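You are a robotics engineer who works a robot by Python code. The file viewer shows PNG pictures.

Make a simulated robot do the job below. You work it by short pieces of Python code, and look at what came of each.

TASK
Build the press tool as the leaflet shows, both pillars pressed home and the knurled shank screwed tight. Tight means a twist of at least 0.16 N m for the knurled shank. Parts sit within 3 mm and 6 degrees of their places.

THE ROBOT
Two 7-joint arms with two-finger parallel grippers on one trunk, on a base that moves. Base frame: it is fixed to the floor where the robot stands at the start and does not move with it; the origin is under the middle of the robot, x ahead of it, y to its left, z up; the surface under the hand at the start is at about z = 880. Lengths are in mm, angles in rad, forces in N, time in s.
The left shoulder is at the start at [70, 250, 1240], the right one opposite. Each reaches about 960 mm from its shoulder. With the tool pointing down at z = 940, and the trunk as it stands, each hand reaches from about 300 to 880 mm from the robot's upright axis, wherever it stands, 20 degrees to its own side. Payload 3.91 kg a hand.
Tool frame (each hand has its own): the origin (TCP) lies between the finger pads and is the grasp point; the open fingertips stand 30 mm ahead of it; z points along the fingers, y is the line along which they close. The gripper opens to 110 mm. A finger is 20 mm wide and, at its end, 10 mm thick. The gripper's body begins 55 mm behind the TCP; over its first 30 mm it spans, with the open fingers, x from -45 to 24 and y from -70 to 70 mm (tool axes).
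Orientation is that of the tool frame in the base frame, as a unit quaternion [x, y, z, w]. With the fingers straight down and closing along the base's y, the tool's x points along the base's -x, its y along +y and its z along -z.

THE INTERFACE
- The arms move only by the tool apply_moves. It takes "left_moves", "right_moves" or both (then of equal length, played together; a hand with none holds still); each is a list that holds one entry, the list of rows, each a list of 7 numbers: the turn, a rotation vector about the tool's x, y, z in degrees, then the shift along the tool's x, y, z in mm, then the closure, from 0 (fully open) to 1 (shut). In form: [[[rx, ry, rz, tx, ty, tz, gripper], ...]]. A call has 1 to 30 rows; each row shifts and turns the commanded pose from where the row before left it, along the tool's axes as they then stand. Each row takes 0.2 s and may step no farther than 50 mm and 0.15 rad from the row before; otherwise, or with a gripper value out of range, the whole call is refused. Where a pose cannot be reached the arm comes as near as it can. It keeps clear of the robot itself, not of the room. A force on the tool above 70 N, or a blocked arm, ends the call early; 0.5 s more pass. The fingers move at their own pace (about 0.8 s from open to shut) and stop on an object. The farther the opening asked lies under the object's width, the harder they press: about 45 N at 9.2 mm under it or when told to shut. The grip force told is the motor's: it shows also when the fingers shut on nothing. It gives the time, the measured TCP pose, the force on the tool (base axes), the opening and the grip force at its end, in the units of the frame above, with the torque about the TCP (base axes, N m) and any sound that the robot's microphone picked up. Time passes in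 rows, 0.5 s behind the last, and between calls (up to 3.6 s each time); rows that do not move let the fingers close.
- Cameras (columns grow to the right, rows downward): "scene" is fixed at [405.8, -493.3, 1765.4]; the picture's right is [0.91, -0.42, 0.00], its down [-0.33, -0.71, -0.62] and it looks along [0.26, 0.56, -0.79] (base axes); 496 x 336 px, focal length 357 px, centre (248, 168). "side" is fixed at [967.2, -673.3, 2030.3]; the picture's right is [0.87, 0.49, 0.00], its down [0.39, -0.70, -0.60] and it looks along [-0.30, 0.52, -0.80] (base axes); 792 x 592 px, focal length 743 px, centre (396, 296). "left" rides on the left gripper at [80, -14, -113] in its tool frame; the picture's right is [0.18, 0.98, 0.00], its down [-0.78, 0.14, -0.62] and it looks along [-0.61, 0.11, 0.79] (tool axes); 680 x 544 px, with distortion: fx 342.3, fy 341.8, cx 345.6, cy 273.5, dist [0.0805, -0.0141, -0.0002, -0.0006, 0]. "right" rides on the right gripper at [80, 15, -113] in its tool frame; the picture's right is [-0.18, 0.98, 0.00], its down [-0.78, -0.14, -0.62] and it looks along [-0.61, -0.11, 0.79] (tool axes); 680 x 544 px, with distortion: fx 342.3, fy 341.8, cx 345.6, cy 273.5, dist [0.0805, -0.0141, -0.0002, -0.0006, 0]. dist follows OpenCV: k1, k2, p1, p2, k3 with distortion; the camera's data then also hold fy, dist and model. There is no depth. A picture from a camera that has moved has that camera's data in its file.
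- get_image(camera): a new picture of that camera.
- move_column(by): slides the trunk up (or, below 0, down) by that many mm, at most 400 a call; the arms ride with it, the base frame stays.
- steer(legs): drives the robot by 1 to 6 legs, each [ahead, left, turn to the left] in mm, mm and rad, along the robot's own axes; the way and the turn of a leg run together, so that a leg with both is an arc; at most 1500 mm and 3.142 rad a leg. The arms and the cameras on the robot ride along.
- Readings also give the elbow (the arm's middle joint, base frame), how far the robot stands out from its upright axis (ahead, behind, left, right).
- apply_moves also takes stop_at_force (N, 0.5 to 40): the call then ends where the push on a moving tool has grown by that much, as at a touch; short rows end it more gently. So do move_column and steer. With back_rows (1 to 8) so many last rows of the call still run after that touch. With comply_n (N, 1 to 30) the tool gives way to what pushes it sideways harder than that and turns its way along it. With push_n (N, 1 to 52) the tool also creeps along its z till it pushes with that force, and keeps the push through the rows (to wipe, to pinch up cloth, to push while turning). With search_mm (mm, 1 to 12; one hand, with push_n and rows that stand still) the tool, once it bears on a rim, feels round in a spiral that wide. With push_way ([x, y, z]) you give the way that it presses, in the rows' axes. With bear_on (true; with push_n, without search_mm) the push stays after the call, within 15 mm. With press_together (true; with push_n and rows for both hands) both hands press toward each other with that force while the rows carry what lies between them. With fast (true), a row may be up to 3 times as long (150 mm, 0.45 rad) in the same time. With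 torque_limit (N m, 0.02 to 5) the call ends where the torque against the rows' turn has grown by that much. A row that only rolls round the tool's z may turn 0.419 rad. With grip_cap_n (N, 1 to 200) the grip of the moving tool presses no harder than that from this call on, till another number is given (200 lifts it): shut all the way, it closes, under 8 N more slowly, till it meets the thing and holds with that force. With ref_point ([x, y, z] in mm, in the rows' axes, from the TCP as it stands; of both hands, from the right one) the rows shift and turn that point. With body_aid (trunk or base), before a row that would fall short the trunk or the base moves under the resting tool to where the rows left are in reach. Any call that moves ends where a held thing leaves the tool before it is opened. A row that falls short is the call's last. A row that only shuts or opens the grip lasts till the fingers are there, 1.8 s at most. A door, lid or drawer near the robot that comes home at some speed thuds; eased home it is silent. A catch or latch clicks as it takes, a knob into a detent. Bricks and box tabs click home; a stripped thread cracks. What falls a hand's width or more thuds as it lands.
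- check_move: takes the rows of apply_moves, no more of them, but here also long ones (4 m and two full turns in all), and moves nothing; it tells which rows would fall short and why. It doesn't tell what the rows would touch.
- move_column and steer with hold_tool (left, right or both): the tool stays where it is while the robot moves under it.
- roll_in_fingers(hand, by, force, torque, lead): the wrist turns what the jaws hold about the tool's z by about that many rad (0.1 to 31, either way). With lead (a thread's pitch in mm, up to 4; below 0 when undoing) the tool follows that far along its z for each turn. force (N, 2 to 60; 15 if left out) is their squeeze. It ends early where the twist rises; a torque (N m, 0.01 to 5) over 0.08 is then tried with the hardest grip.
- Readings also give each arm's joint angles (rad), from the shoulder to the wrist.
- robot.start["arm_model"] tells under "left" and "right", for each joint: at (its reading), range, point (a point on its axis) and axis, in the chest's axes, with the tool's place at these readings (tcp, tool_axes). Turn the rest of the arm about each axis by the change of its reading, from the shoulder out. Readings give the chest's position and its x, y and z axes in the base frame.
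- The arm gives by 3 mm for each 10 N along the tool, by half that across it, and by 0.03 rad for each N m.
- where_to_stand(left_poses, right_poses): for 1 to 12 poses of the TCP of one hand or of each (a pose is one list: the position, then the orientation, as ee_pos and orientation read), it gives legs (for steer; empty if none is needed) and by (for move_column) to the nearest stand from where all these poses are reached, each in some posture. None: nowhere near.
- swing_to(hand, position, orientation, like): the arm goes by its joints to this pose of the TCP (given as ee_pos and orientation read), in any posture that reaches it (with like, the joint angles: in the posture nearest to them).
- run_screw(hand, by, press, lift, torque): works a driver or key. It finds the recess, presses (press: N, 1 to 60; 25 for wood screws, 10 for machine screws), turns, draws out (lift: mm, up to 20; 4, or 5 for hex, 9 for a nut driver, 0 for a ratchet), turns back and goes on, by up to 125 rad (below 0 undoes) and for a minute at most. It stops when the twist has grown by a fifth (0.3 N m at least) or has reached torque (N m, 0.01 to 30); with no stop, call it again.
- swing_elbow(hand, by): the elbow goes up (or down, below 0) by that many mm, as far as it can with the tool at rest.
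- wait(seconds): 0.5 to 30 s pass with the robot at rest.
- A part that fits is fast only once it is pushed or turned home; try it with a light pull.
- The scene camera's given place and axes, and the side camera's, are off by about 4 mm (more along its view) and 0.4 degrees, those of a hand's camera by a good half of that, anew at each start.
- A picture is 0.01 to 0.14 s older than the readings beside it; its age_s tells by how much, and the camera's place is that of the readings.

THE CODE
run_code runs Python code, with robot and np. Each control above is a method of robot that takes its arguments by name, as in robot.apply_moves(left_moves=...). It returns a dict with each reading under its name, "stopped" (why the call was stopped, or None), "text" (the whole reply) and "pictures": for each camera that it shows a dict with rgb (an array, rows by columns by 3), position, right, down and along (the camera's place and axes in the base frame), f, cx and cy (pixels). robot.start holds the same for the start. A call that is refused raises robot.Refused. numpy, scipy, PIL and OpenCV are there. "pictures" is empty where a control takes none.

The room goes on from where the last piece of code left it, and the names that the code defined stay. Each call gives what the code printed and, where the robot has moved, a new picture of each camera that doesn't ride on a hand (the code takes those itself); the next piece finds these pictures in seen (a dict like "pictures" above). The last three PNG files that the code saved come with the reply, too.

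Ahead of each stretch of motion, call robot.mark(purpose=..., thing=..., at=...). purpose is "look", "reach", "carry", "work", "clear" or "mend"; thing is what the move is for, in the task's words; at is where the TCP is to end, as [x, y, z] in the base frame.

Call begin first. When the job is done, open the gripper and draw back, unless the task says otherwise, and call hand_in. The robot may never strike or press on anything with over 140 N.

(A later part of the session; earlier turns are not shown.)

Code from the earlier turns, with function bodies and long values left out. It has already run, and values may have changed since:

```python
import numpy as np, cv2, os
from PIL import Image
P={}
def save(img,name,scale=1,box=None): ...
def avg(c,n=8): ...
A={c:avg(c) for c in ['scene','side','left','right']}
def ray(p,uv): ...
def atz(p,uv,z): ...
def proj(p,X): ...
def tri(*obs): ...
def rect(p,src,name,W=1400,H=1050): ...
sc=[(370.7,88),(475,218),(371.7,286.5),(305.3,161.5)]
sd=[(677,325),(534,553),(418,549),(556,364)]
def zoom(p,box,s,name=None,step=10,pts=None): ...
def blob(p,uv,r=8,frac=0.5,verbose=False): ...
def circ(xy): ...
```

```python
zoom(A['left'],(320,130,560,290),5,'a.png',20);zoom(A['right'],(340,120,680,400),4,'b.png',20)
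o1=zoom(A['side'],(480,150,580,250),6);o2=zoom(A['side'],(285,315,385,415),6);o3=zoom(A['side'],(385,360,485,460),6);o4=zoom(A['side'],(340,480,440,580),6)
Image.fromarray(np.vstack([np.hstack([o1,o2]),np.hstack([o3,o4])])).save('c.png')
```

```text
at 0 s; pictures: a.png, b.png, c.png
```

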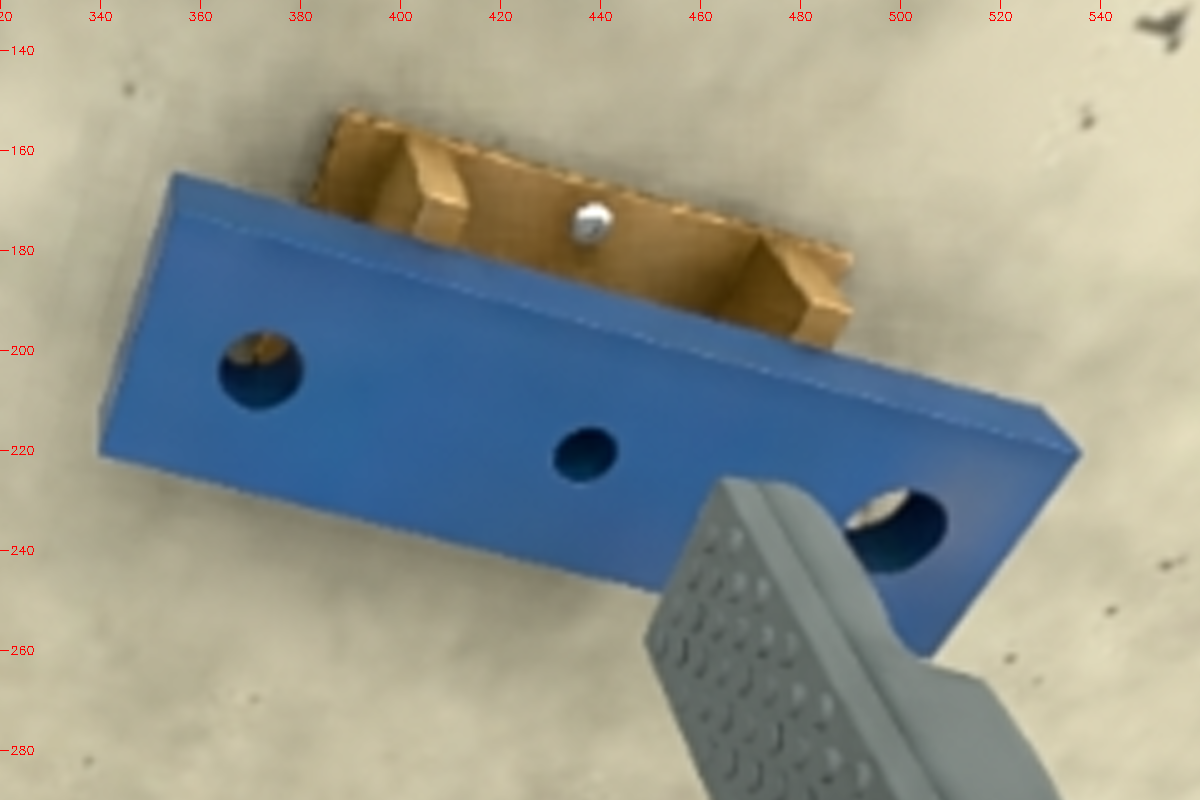

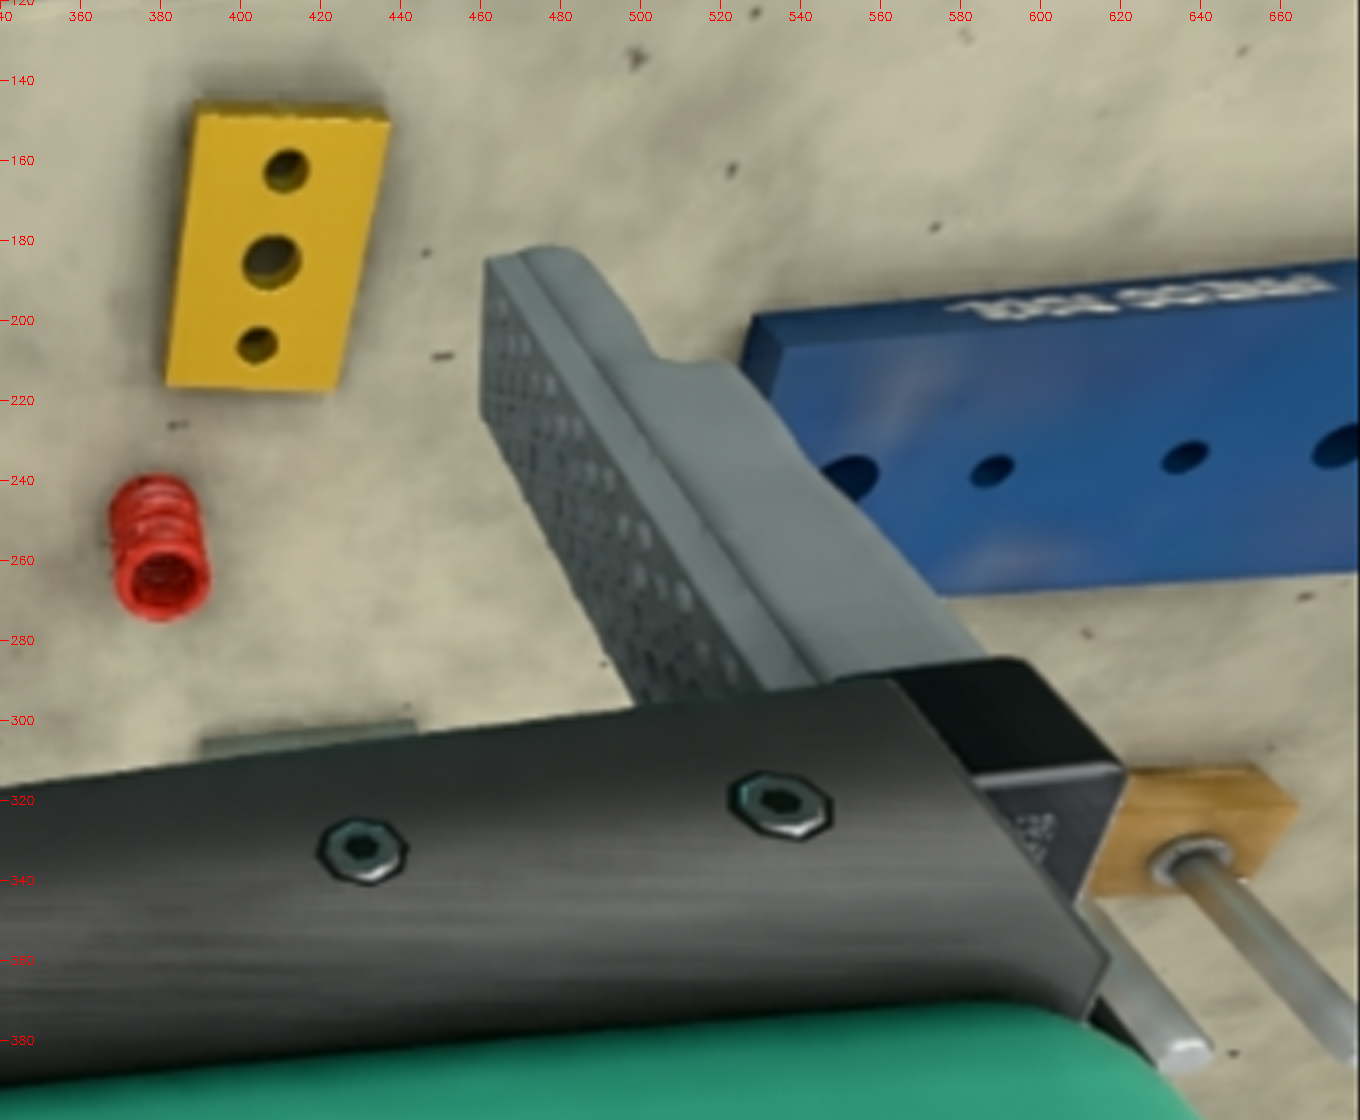

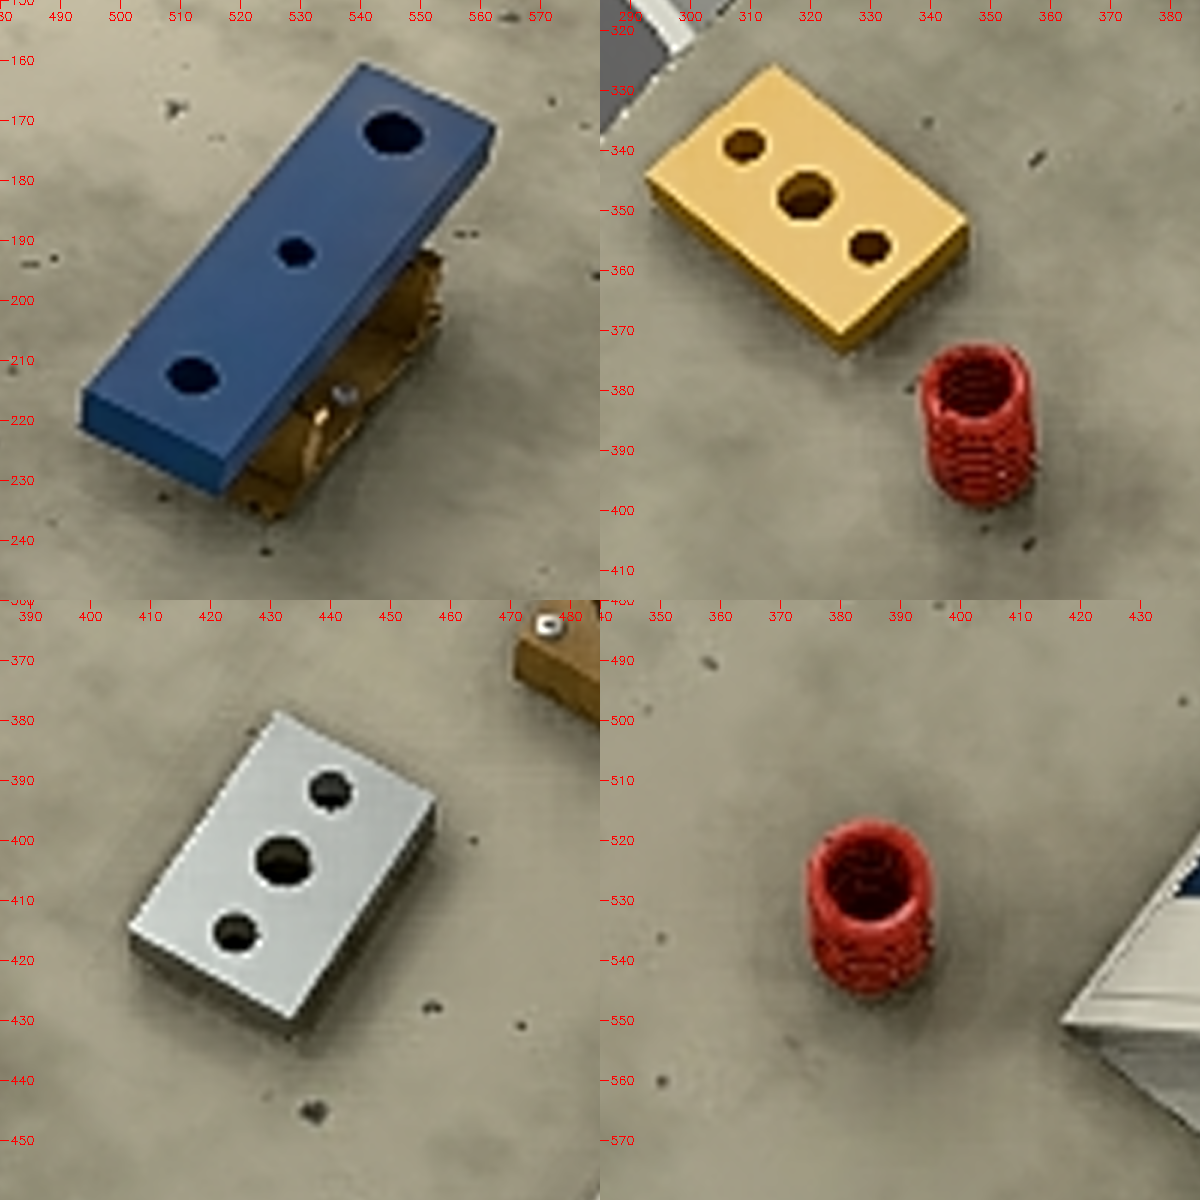

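```python
from scipy.spatial.transform import Rotation as Rot
from scipy.optimize import least_squares
IM={c+'0':dict(A[c],cam=c) for c in A}
OBS=[]
def ob(im,name,uv,sig=0.5,r=None):
    if r: 
        c,_=blob(IM[im],uv,r)
        if np.linalg.norm(c-uv)>1.5: print('blob off',im,name,c,uv)
        else: uv=c;sig=min(sig,0.25)
    OBS[:]=[o for o in OBS if not(o[0]==im and o[1]==name)]
    OBS.append((im,name,np.array(uv,float),sig))
for n,uv,r in [('B1',(414.8,301),8),('B2',(427.5,286),6),('B3',(443,268),6),('B4',(454.7,254),7),('T4',(512,212.5),7),('Tc',(529.3,192),6),('T1',(545.5,172),7),
  ('Y1',(309,339),6),('Yc',(319.2,347.5),7),('Y2',(330,356),6),('G1',(424.2,415.5),6),('Gc',(432.2,403.5),7),('G2',(440,391.7),6)]: ob('side0',n,uv,r=r)
for n,uv in [('Bc1',(442.2,234.2)),('Bc2',(484.5,256)),('Bc3',(428.3,324.3)),('Bc4',(384.3,299.8)),('sc1',(476.5,364.2)),('sc2',(558.7,283)),('shank',(493.5,350.5)),('D1',(507.7,332.2)),('D2',(520.3,315.3)),('P1',(538.3,277.2)),('P2',(553.3,258)),
  ('S1',(347.6,379)),('S2',(384.8,526.2)),('t1',(475.2,306.8)),('t2',(498.7,266.5)),('t3',(485.5,345.5)),('t4',(524.3,242)),('t5',(441.2,350)),('t6',(437.3,445.3)),('t7',(356.5,405.7)),('t8',(357.8,341.5)),('t9',(339.6,335.3)),('t10',(487,290.5)),('t11',(388.3,286)),
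  ('Tk1',(493.8,215.3)),('Tk2',(517,226.5)),('Tk3',(562.7,171)),('Yk1',(314,325.7)),('Yk2',(346.3,352)),('Yk3',(325.3,370.7)),('Yk4',(292.7,344.3))]: ob('side0',n,uv)
for n,uv,r in [('B1',(224.3,192.2),6),('B2',(220,181),4),('B3',(215,167),4),('B4',(211,157),5),('T4',(213.8,117.5),4),('Tc',(208,103.7),3),('Yc',(213.3,258.5),5),('Y2',(223.7,256.3),4),('G1',(296.2,232.7),4),('Gc',(291.7,224.7),5),('G2',(287.3,216.7),4)]: ob('scene0',n,uv,r=r)
for n,uv in [('Bc1',(193.5,154.5)),('Bc2',(223.6,146.7)),('Bc3',(244.3,195.8)),('Bc4',(211,205)),('sc1',(285,190.3)),('shank',(288.3,176.3)),('D1',(281.5,164.2)),('D2',(275.8,153.3)),('P1',(270.2,128.8)),('P2',(264,116.8)),('S1',(252.6,254.2)),('t1',(246.5,171)),('t2',(231.2,146.5)),('t3',(273.5,181)),('t5',(260,201)),('t6',(315.2,238.8)),('t7',(264,263)),('t8',(223,236.5))]: ob('scene0',n,uv)
for n,uv,r in [('B1',(72,40.5),20),('B2',(132.5,61),13),('B3',(201,83.7),12),('B4',(251.5,100),14),('Tc',(437,220.8),10)]: ob('left0',n,uv,r=r)
for n,uv in [('T4',(372.1,203.8)),('Bc2',(276.7,162.8)),('Bc3',(45,95)),('Bc1',(296.3,47)),('sc1',(46.7,207.7)),('sc2',(276,280.3)),('shank',(56.5,240)),('D1',(113.5,250.3)),('t1',(180.5,165.7)),('t2',(285.7,182.7)),('t3',(120.3,201.3)),('t5',(49.8,129.7)),('t10',(226,176.5)),('Tk1',(355.3,172.3)),('Tk2',(340,221))]: ob('left0',n,uv)
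for n,uv,r in [('B2',(588,237.7),9),('B3',(636,234),9),('Y1',(411.6,162.7),9),('Yc',(407.8,185.5),11),('Y2',(404.4,206),8)]: ob('right0',n,uv,r=r)
for n,uv in [('S1',(380.7,264.3)),('P1',(636.5,383.3)),('Bc4',(535.3,206.7)),('Yk1',(437.7,150.5)),('Yk2',(423.7,218)),('Yk3',(381.5,216.3)),('Yk4',(389.5,149)),('t8',(450.7,209)),('t9',(446.5,183)),('t11',(573.7,176.7)),('t1',(666,269.3))]: ob('right0',n,uv)
CAMS=['scene','side','left','right']
COR={c:np.zeros(6) for c in CAMS}
def corr(p,c=None):
    if c is None: c=COR[p['cam']]
    Rm=np.c_[p['right'],p['down'],p['along']]
    U,_,Vt=np.linalg.svd(Rm);Rm=U@Vt
    R2=Rm@Rot.from_rotvec(c[3:]).as_matrix()
    q=dict(p);q['position']=p['position']+Rm@c[:3];q['right'],q['down'],q['along']=R2.T
    return q
PRI=[]  # extra residual functions of point dict
PT={}
def BA(verbose=True):
    names=sorted({o[1] for o in OBS if sum(k[1]==o[1] for k in OBS)>=2})
    X0=[tri(*[(corr(IM[o[0]]),o[2]) for o in OBS if o[1]==n])[0] for n in names]
    ims=sorted({o[0] for o in OBS});hims=[i for i in ims if IM[i]['cam'] in('left','right')]
    idx={n:i for i,n in enumerate(names)}
    G={i:[o for o in OBS if o[0]==i and o[1] in idx] for i in ims}
    G={i:g for i,g in G.items() if g}
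    def f(x,det=False):
        C={c:x[6*i:6*i+6] for i,c in enumerate(CAMS)};E=x[24:24+6*len(hims)].reshape(-1,6);X=x[24+6*len(hims):].reshape(-1,3);r=[];D=[]
        for i,g in G.items():
            c=C[IM[i]['cam']]
            if i in hims: c=c+E[hims.index(i)]
            e=proj(corr(IM[i],c),X[[idx[o[1]] for o in g]]).reshape(-1,2)-np.array([o[2] for o in g])
            r.append((e/np.array([o[3] for o in g])[:,None]).ravel())
            if det: D+=[(i,o[1],np.round(k,1)) for o,k in zip(g,e) if np.abs(k).max()>1]
        for c in CAMS:
            s=1 if c in('scene','side') else 0.55
            r.append(C[c]/(s*np.array([3,3,5,.005,.005,.005])))
        r.append((E/np.array([.2,.2,.2,.0007,.0007,.0007])).ravel())
        d={n:X[idx[n]] for n in names}
        for grp in PLANES:
            z=np.array([d[n][2] for n in names if grp(n)])
            if len(z)>1:r.append((z-z.mean())/0.2)
        for fn in PRI: r.append(np.atleast_1d(fn(d)))
        if det: return D,d,C,E
        return np.concatenate(r)
    x0=np.r_[np.concatenate([COR[c] for c in CAMS]),np.zeros(6*len(hims)),np.ravel(X0)]
    s=least_squares(f,x0,loss='soft_l1',x_scale='jac')
    D,d,C,E=f(s.x,True);COR.update(C);PT.update(d)
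    if verbose:
        print('cost',s.cost,'big',D)
        for c in CAMS: print(c,np.round(C[c][:3],1),np.round(np.degrees(C[c][3:]),2))
    return d
PLANES=[lambda n:n[0]=='t',lambda n:n[0]=='B',lambda n:n[0]=='T',lambda n:n[0]=='Y',lambda n:n[0]=='G']
np.set_printoptions(precision=2,suppress=True,linewidth=150)
d=BA()
for n in d: print(n,d[n])
```

```text
cost 213.47061961712294 big [('right0', 't1', array([-89.4,  11.7]))]
scene [0.  1.2 3. ] [-0.15  0.13 -0.04]
side [ 0.1  2.  -2.1] [-0.25  0.06 -0.08]
left [-0.1 -0.2 -1.2] [0.06 0.06 0.02]
right [ 0.8  0.2 -0.8] [-0.02 -0.04 -0.01]
B1 [593.45  62.35 903.22]
B2 [597.79 105.42 903.23]
B3 [603.02 159.29 903.25]
B4 [607.03 202.22 903.23]
Bc1 [560.54 238.31 903.17]
Bc2 [659.9  227.03 903.2 ]
Bc3 [640.44  27.71 903.21]
Bc4 [541.55  36.47 903.19]
D1 [779.67  64.53 932.22]
D2 [784.44 109.19 932.72]
G1 [ 720.2  -135.47  893.49]
G2 [722.46 -81.49 893.49]
Gc [ 721.28 -108.52  893.48]
P1 [788.24 160.53 989.82]
P2 [794.59 214.39 990.3 ]
S1 [ 579.23 -153.18  922.25]
T4 [669.25 326.87 939.37]
Tc [676.03 396.43 939.37]
Tk1 [640.86 303.87 939.35]
Tk2 [693.66 298.59 939.37]
Y1 [ 463.61 -102.99  893.53]
Y2 [ 516.36 -114.77  893.51]
Yc [ 489.85 -108.86  893.54]
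Yk1 [455.47 -73.82 893.54]
Yk2 [537.33 -92.02 893.52]
Yk3 [ 525.39 -144.07  893.51]
Yk4 [ 443.9  -126.2   893.52]
sc1 [755.79  -6.59 905.52]
sc2 [813.2  234.98 905.29]
shank [774.15  14.62 935.48]
t1 [692.03 123.55 879.82]
t10 [695.31 169.89 879.8 ]
t11 [523.1   84.33 879.81]
t2 [689.84 235.13 879.82]
t3 [748.73  52.75 879.84]
t5 [680.87   4.52 879.8 ]
t6 [ 762.74 -167.4   879.82]
t7 [ 605.76 -170.41  879.82]
t8 [538.62 -55.44 879.82]
t9 [502.13 -60.87 879.82]
at 0 s; pictures: none, as the robot has not moved
```

```python
OBS[:]=[o for o in OBS if not(o[0]=='right0' and o[1]=='t1')]
d=BA()
for n in d: print(n,d[n])
cs={k:corr(IM[k]) for k in IM}
for im,n,r in [('left0','B1',20),('left0','B2',13),('left0','B3',12),('left0','B4',14),('left0','Tc',10),('right0','Y1',9),('right0','Yc',11),('right0','Y2',8),('side0','G1',6),('side0','Gc',7),('side0','Y1',6),('side0','B2',6),('side0','T4',7),('side0','B4',7),('side0','B1',8)]:
    c,pts=blob(IM[im],proj(cs[im],d[n]),r); print(im,n,circ(atz(cs[im],pts,d[n][2])))
c,pts=blob(IM['side0'],(545.5,172),7);print('T1',circ(atz(cs['side0'],pts,d['Tc'][2])))
print('T4',circ(atz(cs['left0'],[(363.6,204),(380.6,204),(372.5,195.8),(372,211.8)],d['Tc'][2])))
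print('S2',atz(cs['side0'],(384.8,526.2),d['S1'][2]))
o=[zoom(A['scene'],(330,270,390,330),8),zoom(A['side'],(520,245,580,305),8)]
Image.fromarray(np.hstack(o)).save('a.png')
def cyl(p,c,dia,z0,z1,n=24):
    t=np.linspace(0,2*np.pi,n,endpoint=False)
    return np.vstack([proj(p,np.c_[c[0]+dia/2*np.cos(t),c[1]+dia/2*np.sin(t),np.full(n,z)]) for z in (z0,z1)])
for im,box,s,nm in [('side0',(460,240,580,390),8,'b.png'),('left0',(20,180,320,330),5,'c.png')]:
    p=cs[im]
    zoom(IM[im],box,s,nm,pts=np.vstack([cyl(p,d['P1'],18,907,d['P1'][2],12),cyl(p,d['P1'],28,904,907,12),cyl(p,d['P2'],14,907,d['P2'][2],12),cyl(p,d['D1'],10,904,d['D1'][2],8),cyl(p,d['D2'],10,904,d['D1'][2],8),cyl(p,d['shank'],28,904,d['shank'][2],12)]))
```

```text
cost 12.138979205581428 big []
scene [-0.1  1.1  3. ] [-0.15  0.14 -0.02]
side [ 0.1  2.  -2. ] [-0.25  0.06 -0.06]
left [ 0.  -0.2 -1.4] [0.03 0.04 0.03]
right [ 0.6  0.3 -0.6] [-0.   -0.   -0.02]
B1 [593.38  62.34 903.35]
B2 [597.71 105.44 903.37]
B3 [602.96 159.31 903.39]
B4 [607.02 202.2  903.36]
Bc1 [560.55 238.31 903.3 ]
Bc2 [659.91 226.98 903.33]
Bc3 [640.37  27.66 903.35]
Bc4 [541.47  36.51 903.32]
D1 [779.62  64.41 932.4 ]
D2 [784.4  109.14 932.79]
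G1 [ 720.08 -135.47  893.59]
G2 [722.35 -81.5  893.59]
Gc [ 721.17 -108.52  893.58]
P1 [788.2  160.69 989.74]
P2 [794.6  214.32 990.36]
S1 [ 579.12 -153.07  922.33]
T4 [669.31 326.83 939.46]
Tc [676.12 396.39 939.45]
Tk1 [640.9  303.85 939.44]
Tk2 [693.72 298.54 939.45]
Y1 [ 463.56 -102.93  893.71]
Y2 [ 516.28 -114.69  893.69]
Yc [ 489.79 -108.78  893.72]
Yk1 [455.43 -73.77 893.72]
Yk2 [537.23 -91.94 893.7 ]
Yk3 [ 525.3  -143.97  893.69]
Yk4 [ 443.87 -126.13  893.7 ]
sc1 [755.7   -6.69 905.71]
sc2 [813.23 234.84 905.46]
shank [774.07  14.49 935.68]
t1 [692.5  122.95 879.88]
t10 [695.33 169.81 879.88]
t11 [523.03  84.4  879.89]
t2 [689.88 235.07 879.89]
t3 [748.72  52.61 879.92]
t5 [680.81   4.42 879.88]
t6 [ 762.6  -167.4   879.89]
t7 [ 605.63 -170.35  879.89]
t8 [538.55 -55.35 879.9 ]
t9 [502.08 -60.78 879.9 ]
left0 B1 (array([593.61,  62.38]), np.float64(19.7654807686962))
left0 B2 (array([597.82, 105.41]), np.float64(11.851197850775922))
left0 B3 (array([603.07, 159.3 ]), np.float64(11.744588492372769))
left0 B4 (array([607.2 , 202.21]), np.float64(15.405444004358438))
left0 Tc (array([676.13, 396.28]), np.float64(12.04786920229256))
right0 Y1 (array([ 463.6 , -102.99]), np.float64(12.01022236921342))
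right0 Yc (array([ 489.96, -108.81]), np.float64(16.565454118885807))
right0 Y2 (array([ 516.31, -114.7 ]), np.float64(12.157128791577192))
side0 G1 (array([ 720.05, -135.46]), np.float64(12.437312212988346))
side0 Gc (array([ 721.24, -108.52]), np.float64(15.880354748136794))
side0 Y1 (array([ 463.6 , -102.81]), np.float64(12.333846696020464))
side0 B2 (array([597.6 , 105.52]), np.float64(11.568688827490705))
side0 T4 (array([669.35, 327.01]), np.float64(16.24883204404225))
side0 B4 (array([606.88, 202.26]), np.float64(15.506518211564021))
side0 B1 (array([593.47,  62.53]), np.float64(19.886771218655035))
T1 (array([682.82, 466.9 ]), np.float64(20.159135337114254))
T4 (array([669.4 , 326.71]), np.float64(17.05280667719916))
S2 [ 762.65 -342.76  922.33]
at 0 s; pictures: a.png, b.png, c.png
```

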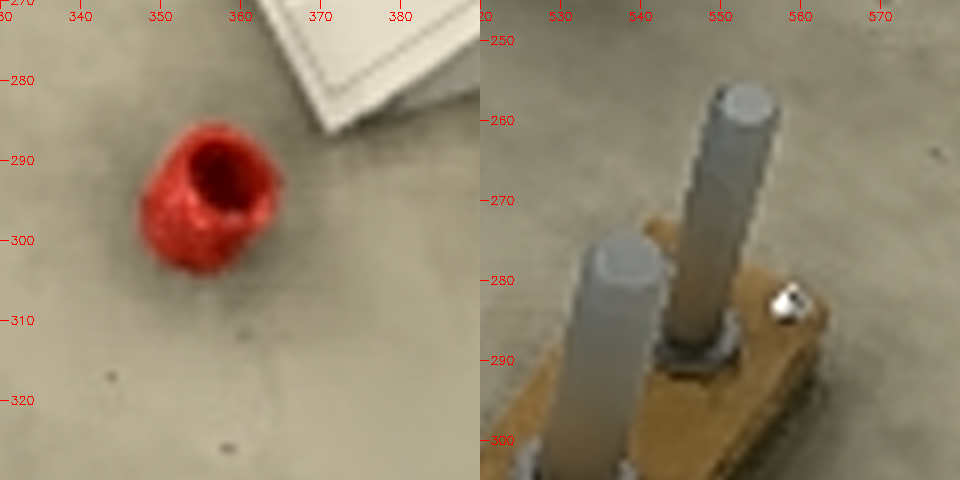

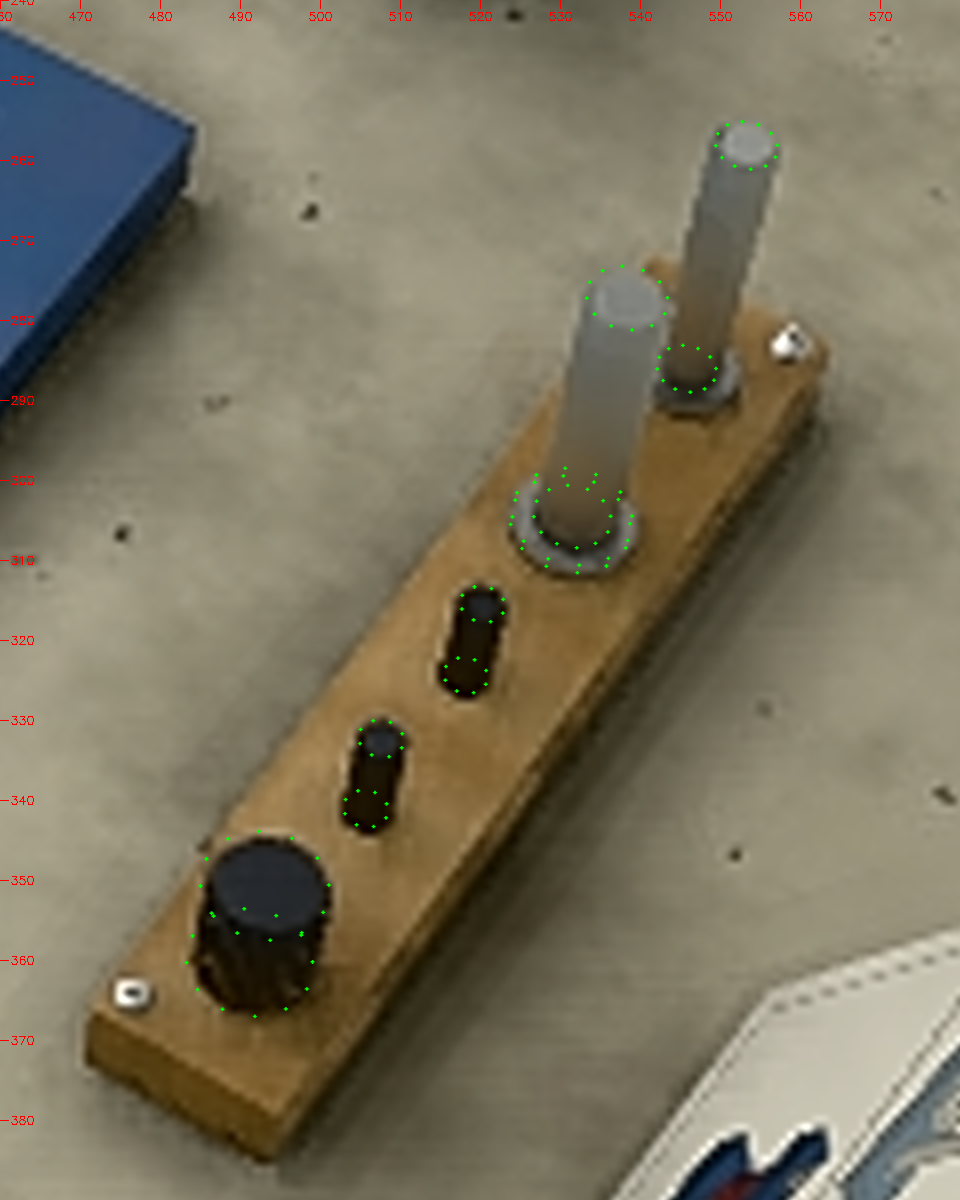

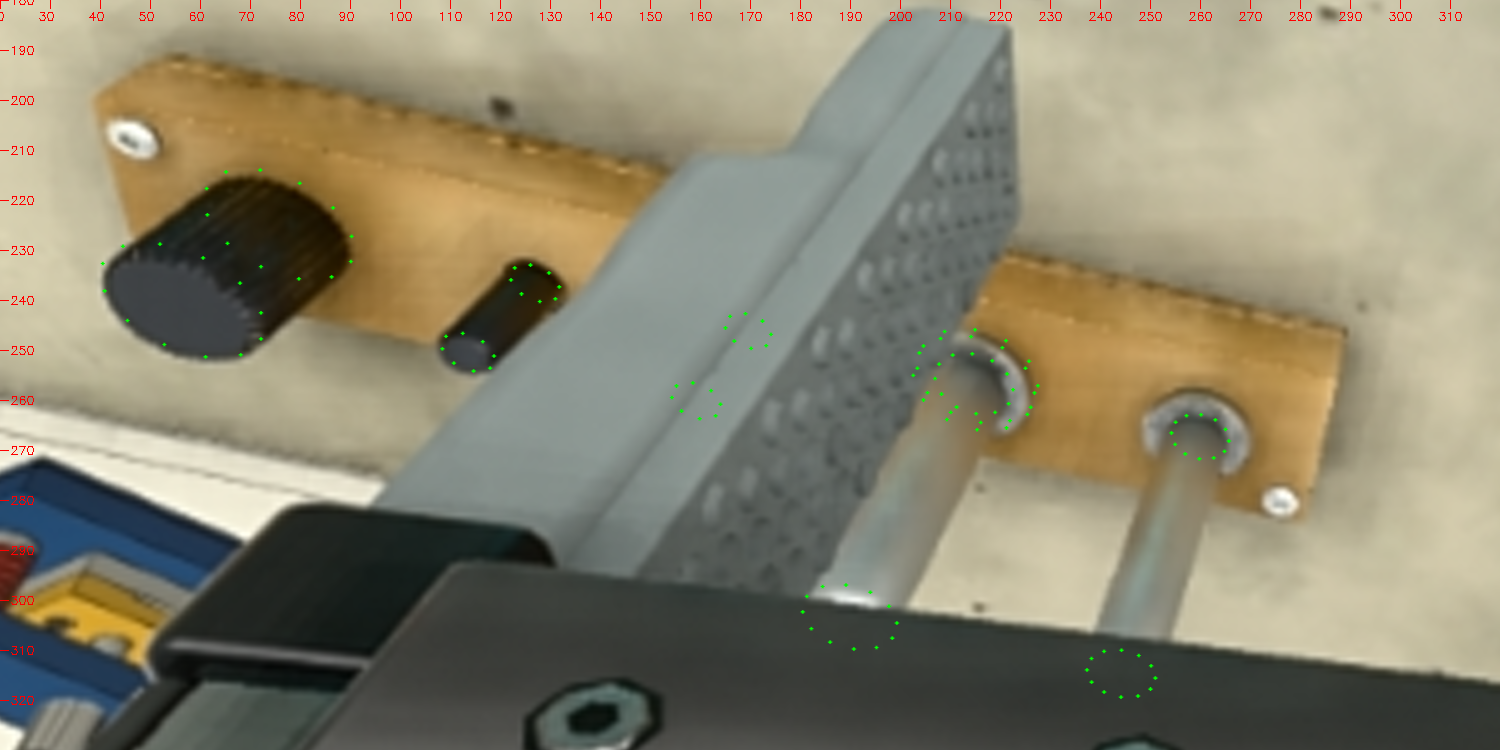

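```python
R0=Rot.from_quat([0,1,0,0])
def RZ(psi): return Rot.from_euler('z',psi,degrees=True)*R0
S=dict(robot.start)
def upd(r):
    for k,v in r.items():
        if k not in('pictures',): S[k]=v
    return r
def pose(h): return np.array(S[h+'_ee_pos'],float),Rot.from_quat(S[h+'_orientation'])
def yaw(R): 
    x=R.apply([1,0,0]);return np.degrees(np.arctan2(-x[1],-x[0]))
def tilt(R): return np.degrees(R.apply([0,0,1])[:2])
GR={'left':0.,'right':0.}
def g_of(w): return float(np.clip(1-w/110,0,1))
def to_rows(p,R,poses,grips):
    rows=[]
    for (q,Q),g in zip(poses,grips):
        rows.append([float(v) for v in np.r_[np.degrees((R.inv()*Q).as_rotvec()),R.inv().apply(q-p),g]]);p,R=q,Q
    return rows
def curve(pts,rad=40):
    pts=[np.array(p,float) for p in pts];out=[pts[0]]
    for i in range(1,len(pts)-1):
        a,b,c=pts[i-1],pts[i],pts[i+1];la,lc=np.linalg.norm(a-b),np.linalg.norm(c-b)
        rr=rad[i-1] if np.ndim(rad) else rad
        ra=min(rr,la*(1 if i==1 else .5));rc=min(rr,lc*(1 if i==len(pts)-2 else .5))
        s=b+(a-b)/la*ra;e=b+(c-b)/lc*rc
        for t in np.linspace(0,1,20): out.append((1-t)**2*s+2*t*(1-t)*b+t*t*e)
    out.append(pts[-1]);out=np.array(out)
    L=np.r_[0,np.cumsum(np.linalg.norm(np.diff(out,axis=0),axis=1))]+np.arange(len(out))*1e-9
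    return out,L
def ease(n,a=0.3):
    t=(np.arange(n)+.5)/n;v=np.minimum(1,np.minimum(t,1-t)/a+0.12);return np.cumsum(v)/v.sum()
def plan(h,pts,psi=None,w=None,rad=40,v=40,turn=(0,1),gspan=(0,1),n=None,start=None,dpsi=None,Rend=None):
    p,R=start or pose(h)
    C,L=curve([p]+list(pts),rad)
    y0=yaw(R)
    if dpsi is None: dpsi=0 if psi is None else (psi-y0+180)%360-180
    Re=Rend if Rend is not None else RZ(y0+dpsi)
    Rz=Rot.from_euler('z',dpsi,degrees=True);res=(Re*(Rz*R).inv()).as_rotvec()
    g0=GR[h];g1=g0 if w is None else g_of(w)
    for m in ([n] if n else range(1,61)):
        s=ease(m);P_=np.array([np.interp(s*L[-1],L,C[:,k]) for k in range(3)]).T
        a=np.clip((s-turn[0])/(turn[1]-turn[0]),0,1);b=np.clip((s-gspan[0])/(gspan[1]-gspan[0]),0,1)
        poses=[(q,Rot.from_rotvec(res*k)*Rot.from_euler('z',dpsi*k,degrees=True)*R) for q,k in zip(P_,a)]
        rows=to_rows(p,R,poses,g0+(g1-g0)*b);r=np.array(rows)
        if np.linalg.norm(r[:,3:6],axis=1).max()<=v and np.linalg.norm(r[:,:3],axis=1).max()<=8.4: break
    return rows
def show(r,hs=('left','right')):
    for h in hs:
        p,R=pose(h);print(h,p,'yaw %.2f'%yaw(R),'tilt',tilt(R),'F',S[h+'_ft_force'],'T',S[h+'_torque'],'open',S[h+'_opening'],S[h+'_finger_force'],'q',S[h+'_joint angles'])
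    std={l.split(':')[0] for l in robot.start['text'].split('\n')}
    ex=[l for l in r['text'].split('\n') if l.split(':')[0] not in std]
    print('t',r.get('t'),'stopped',r['stopped'],ex)
def run(left=None,right=None,**k):
    kw={}
    if left is not None: kw['left_moves']=[left]
    if right is not None: kw['right_moves']=[right]
    r=upd(robot.apply_moves(**kw,**k))
    hs=[h for h,x in(('left',left),('right',right)) if x is not None]
    for h,x in(('left',left),('right',right)):
        if x is not None: GR[h]=x[-1][6]
    show(r,hs);return r
def chk(h,seq):
    p,R=pose(h);poses=[]
    for q,psi in seq: poses.append((np.array(q,float),RZ(psi)))
    r=robot.check_move(**{h+'_moves':[to_rows(p,R,poses,[GR[h]]*len(poses))]});print(h,r['text'])
chk('left',[((794.6,214.3,1035),-95.5),((794.6,214.3,968),-95.5),((607,202,1000),-95.5),((607,202,965),-95.5),((788,160,1035),-95.5),((788,160,968),-95.5),((593,62,1000),-95.5),((593,62,965),-95.5),((780,64,1000),-95.5),((780,64,943),-95.5),((598,105,943),-95.5)])
chk('left',[((676,396,1050),0),((676,396,1000),84.5),((676,396,953),84.5),((676,396,1060),84.5),((640,270,1060),0),((600,132,1060),-95.5),((600,132,980),-95.5)])
for s in (87.6,-92.4):
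    chk('right',[((721,-108,1000),s),((721,-108,912),s),((600,132,1000),s),((600,132,936),s)])
    chk('right',[((763,-343,1000),s),((763,-343,925),s),((600,62,1050),s),((607,202,1050),s),((607,202,950),s)])
```

```text
left every row is in reach
left every row is in reach
right right hand would fall short: row 1, 2, 3, 4 (row 1: joint 7 at its end (1 is at the shoulder); short by 136.0 mm and 0.559 rad; another posture of the arm reaches the last pose; with body_aid the robot looks for a place from which the rows are in reach)
right right hand would fall short: row 1, 2, 3, 4, 5 (row 1: joint 7 at its end (1 is at the shoulder); short by 214.0 mm and 0.733 rad; the last pose is in reach with the trunk moved by -200.0 mm; with body_aid the robot looks for a place from which the rows are in reach)
right every row is in reach
right right hand would fall short: row 4, 5 (row 4: the arm would meet the other arm; short by 31.0 mm and 0.0 rad; the last pose is in reach with the trunk moved by 100.0 mm; with body_aid the robot looks for a place from which the rows are in reach)
at 0 s; pictures: scene, side
```

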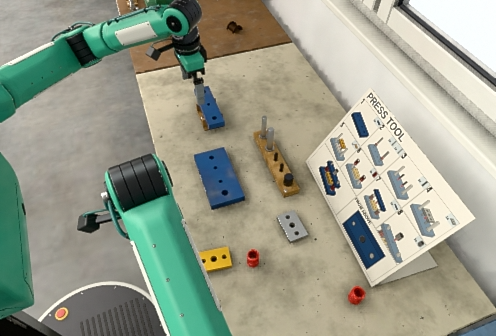

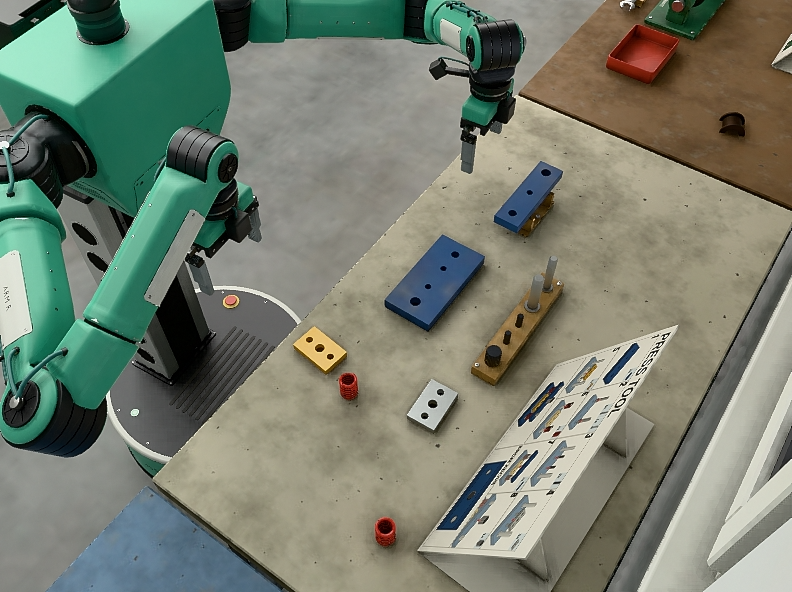

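```python
PSI=-95.55
robot.mark(purpose='reach',thing='thin pillar',at=[794.6,214.3,968])
rows=plan('left',[(794.6,214.3,1085),(794.6,214.3,1030)],psi=PSI,w=44,rad=60)
print(len(rows));r=run(left=rows)
def snap(c,name,n=4):
    p=avg(c,n);p['cam']=c
    if c in('left','right'): p['tcp']=pose(c)
    IM[name]=p;return p
def ovl(im,names=None,s=2,box=None,name='a.png',extra=None):
    p=corr(IM[im]);H,W=p['rgb'].shape[:2];box=box or (0,0,W,H)
    names=names or list(PT)
    uv=[proj(p,PT[n]) for n in names if (PT[n]-p['position'])@p['along']>30]
    uv=[u for u in uv if np.abs(u).max()<2000]
    if extra is not None: uv+=list(extra)
    return zoom(p,box,s,name,step=20 if s>3 else 40,pts=uv)
snap('left','L1');ovl('L1')
```

```text
15
left [ 792.9  214.1 1031.9] yaw -95.43 tilt [ 0.16 -0.01] F [-0.2, 0.7, -0.9] T [-0.01, -0.01, 0.03] open 44.3 0.1 q [1.492, 0.356, -1.41, 0.853, 1.424, -1.614, -1.178]
t 4.5 stopped None ["left joints allow a turn about the tool's z of: [1.745, -4.189]"]
at 4 s; pictures: scene, side, a.png
```

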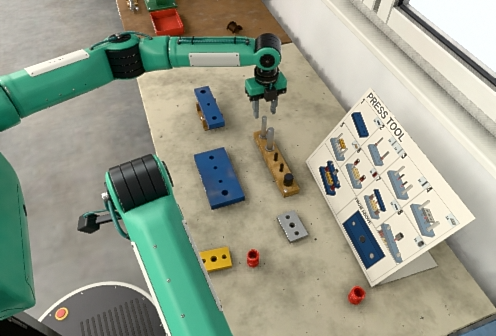

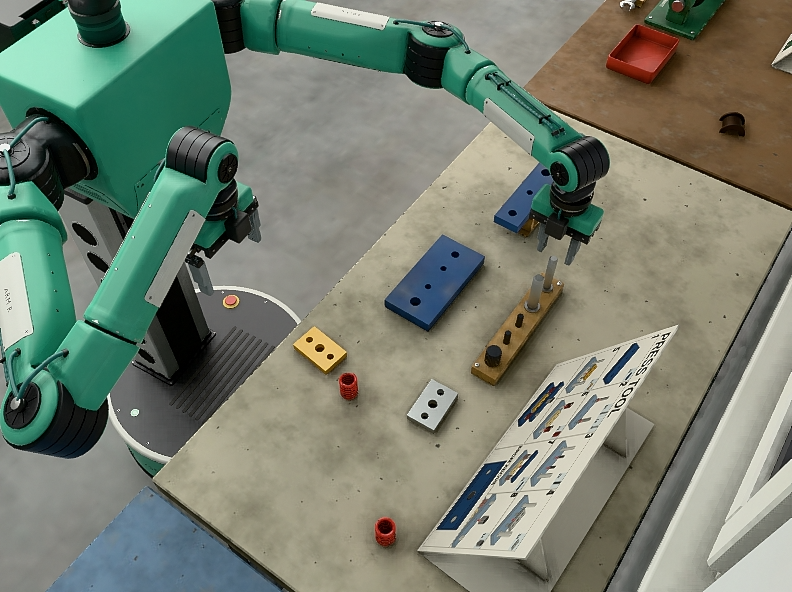

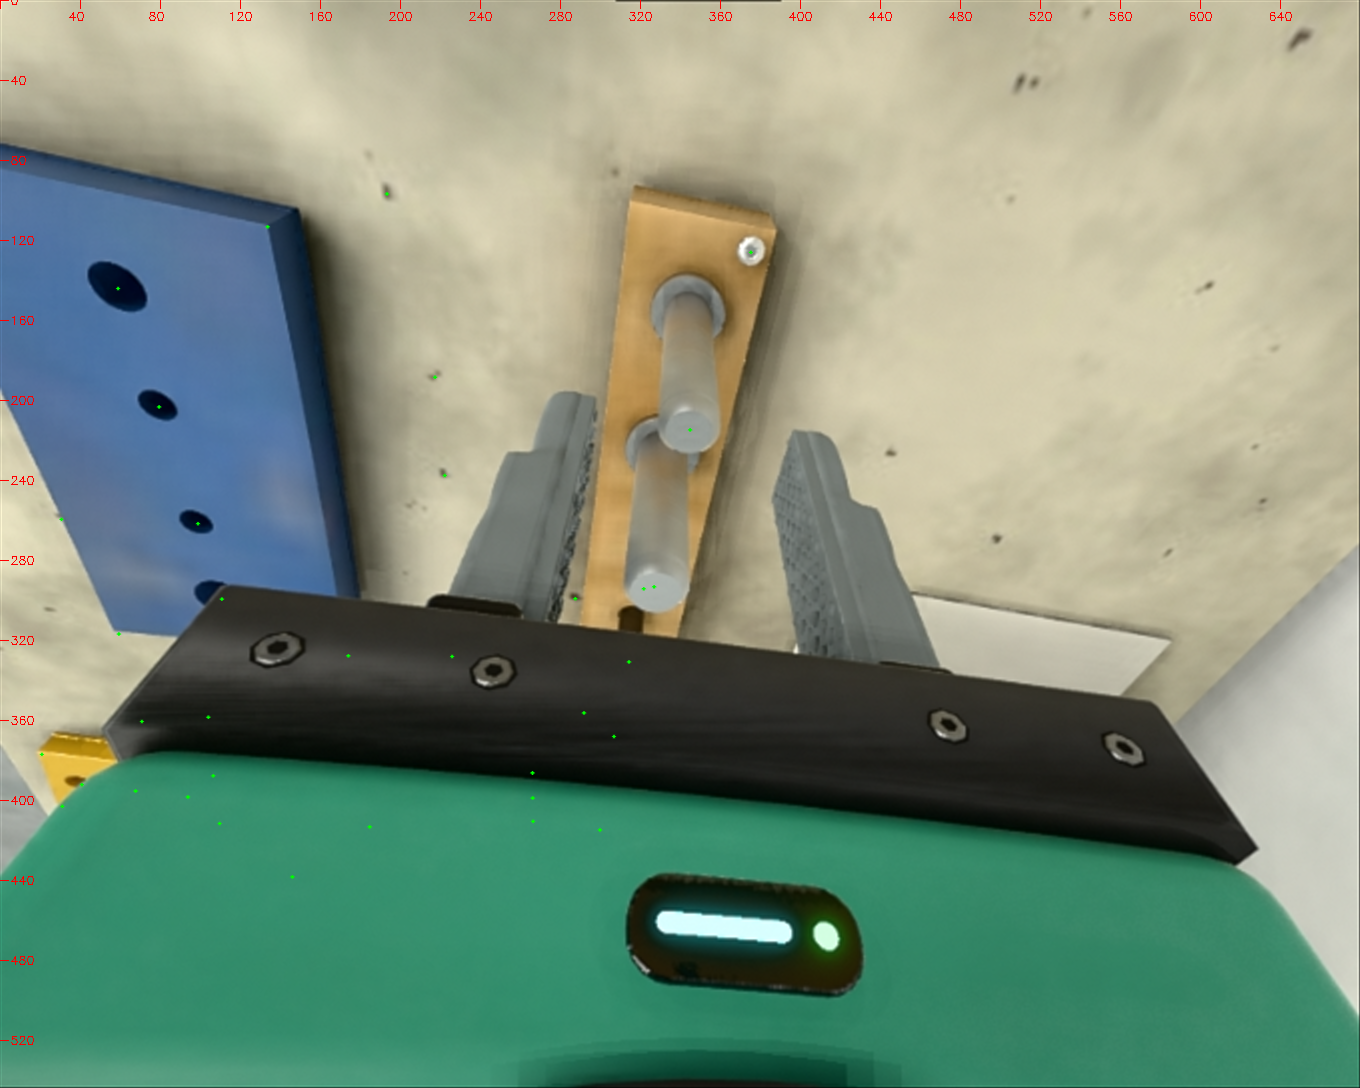

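```python
r=robot.get_image(camera='left');print(r['text']);print(r.keys())
print(IM['L1']['position'],r['pictures']['left']['position'])
ovl('L1',s=6,box=(280,100,420,320),name='a.png')
ovl('L1',s=5,box=(20,60,260,330),name='b.png')
```

```text
taken
dict_keys(['stopped', 'text', 'taken', 'pictures'])
[ 787.3  295.7 1143.3] [ 787.3  295.7 1143.3]
at 4 s; pictures: a.png, b.png
```

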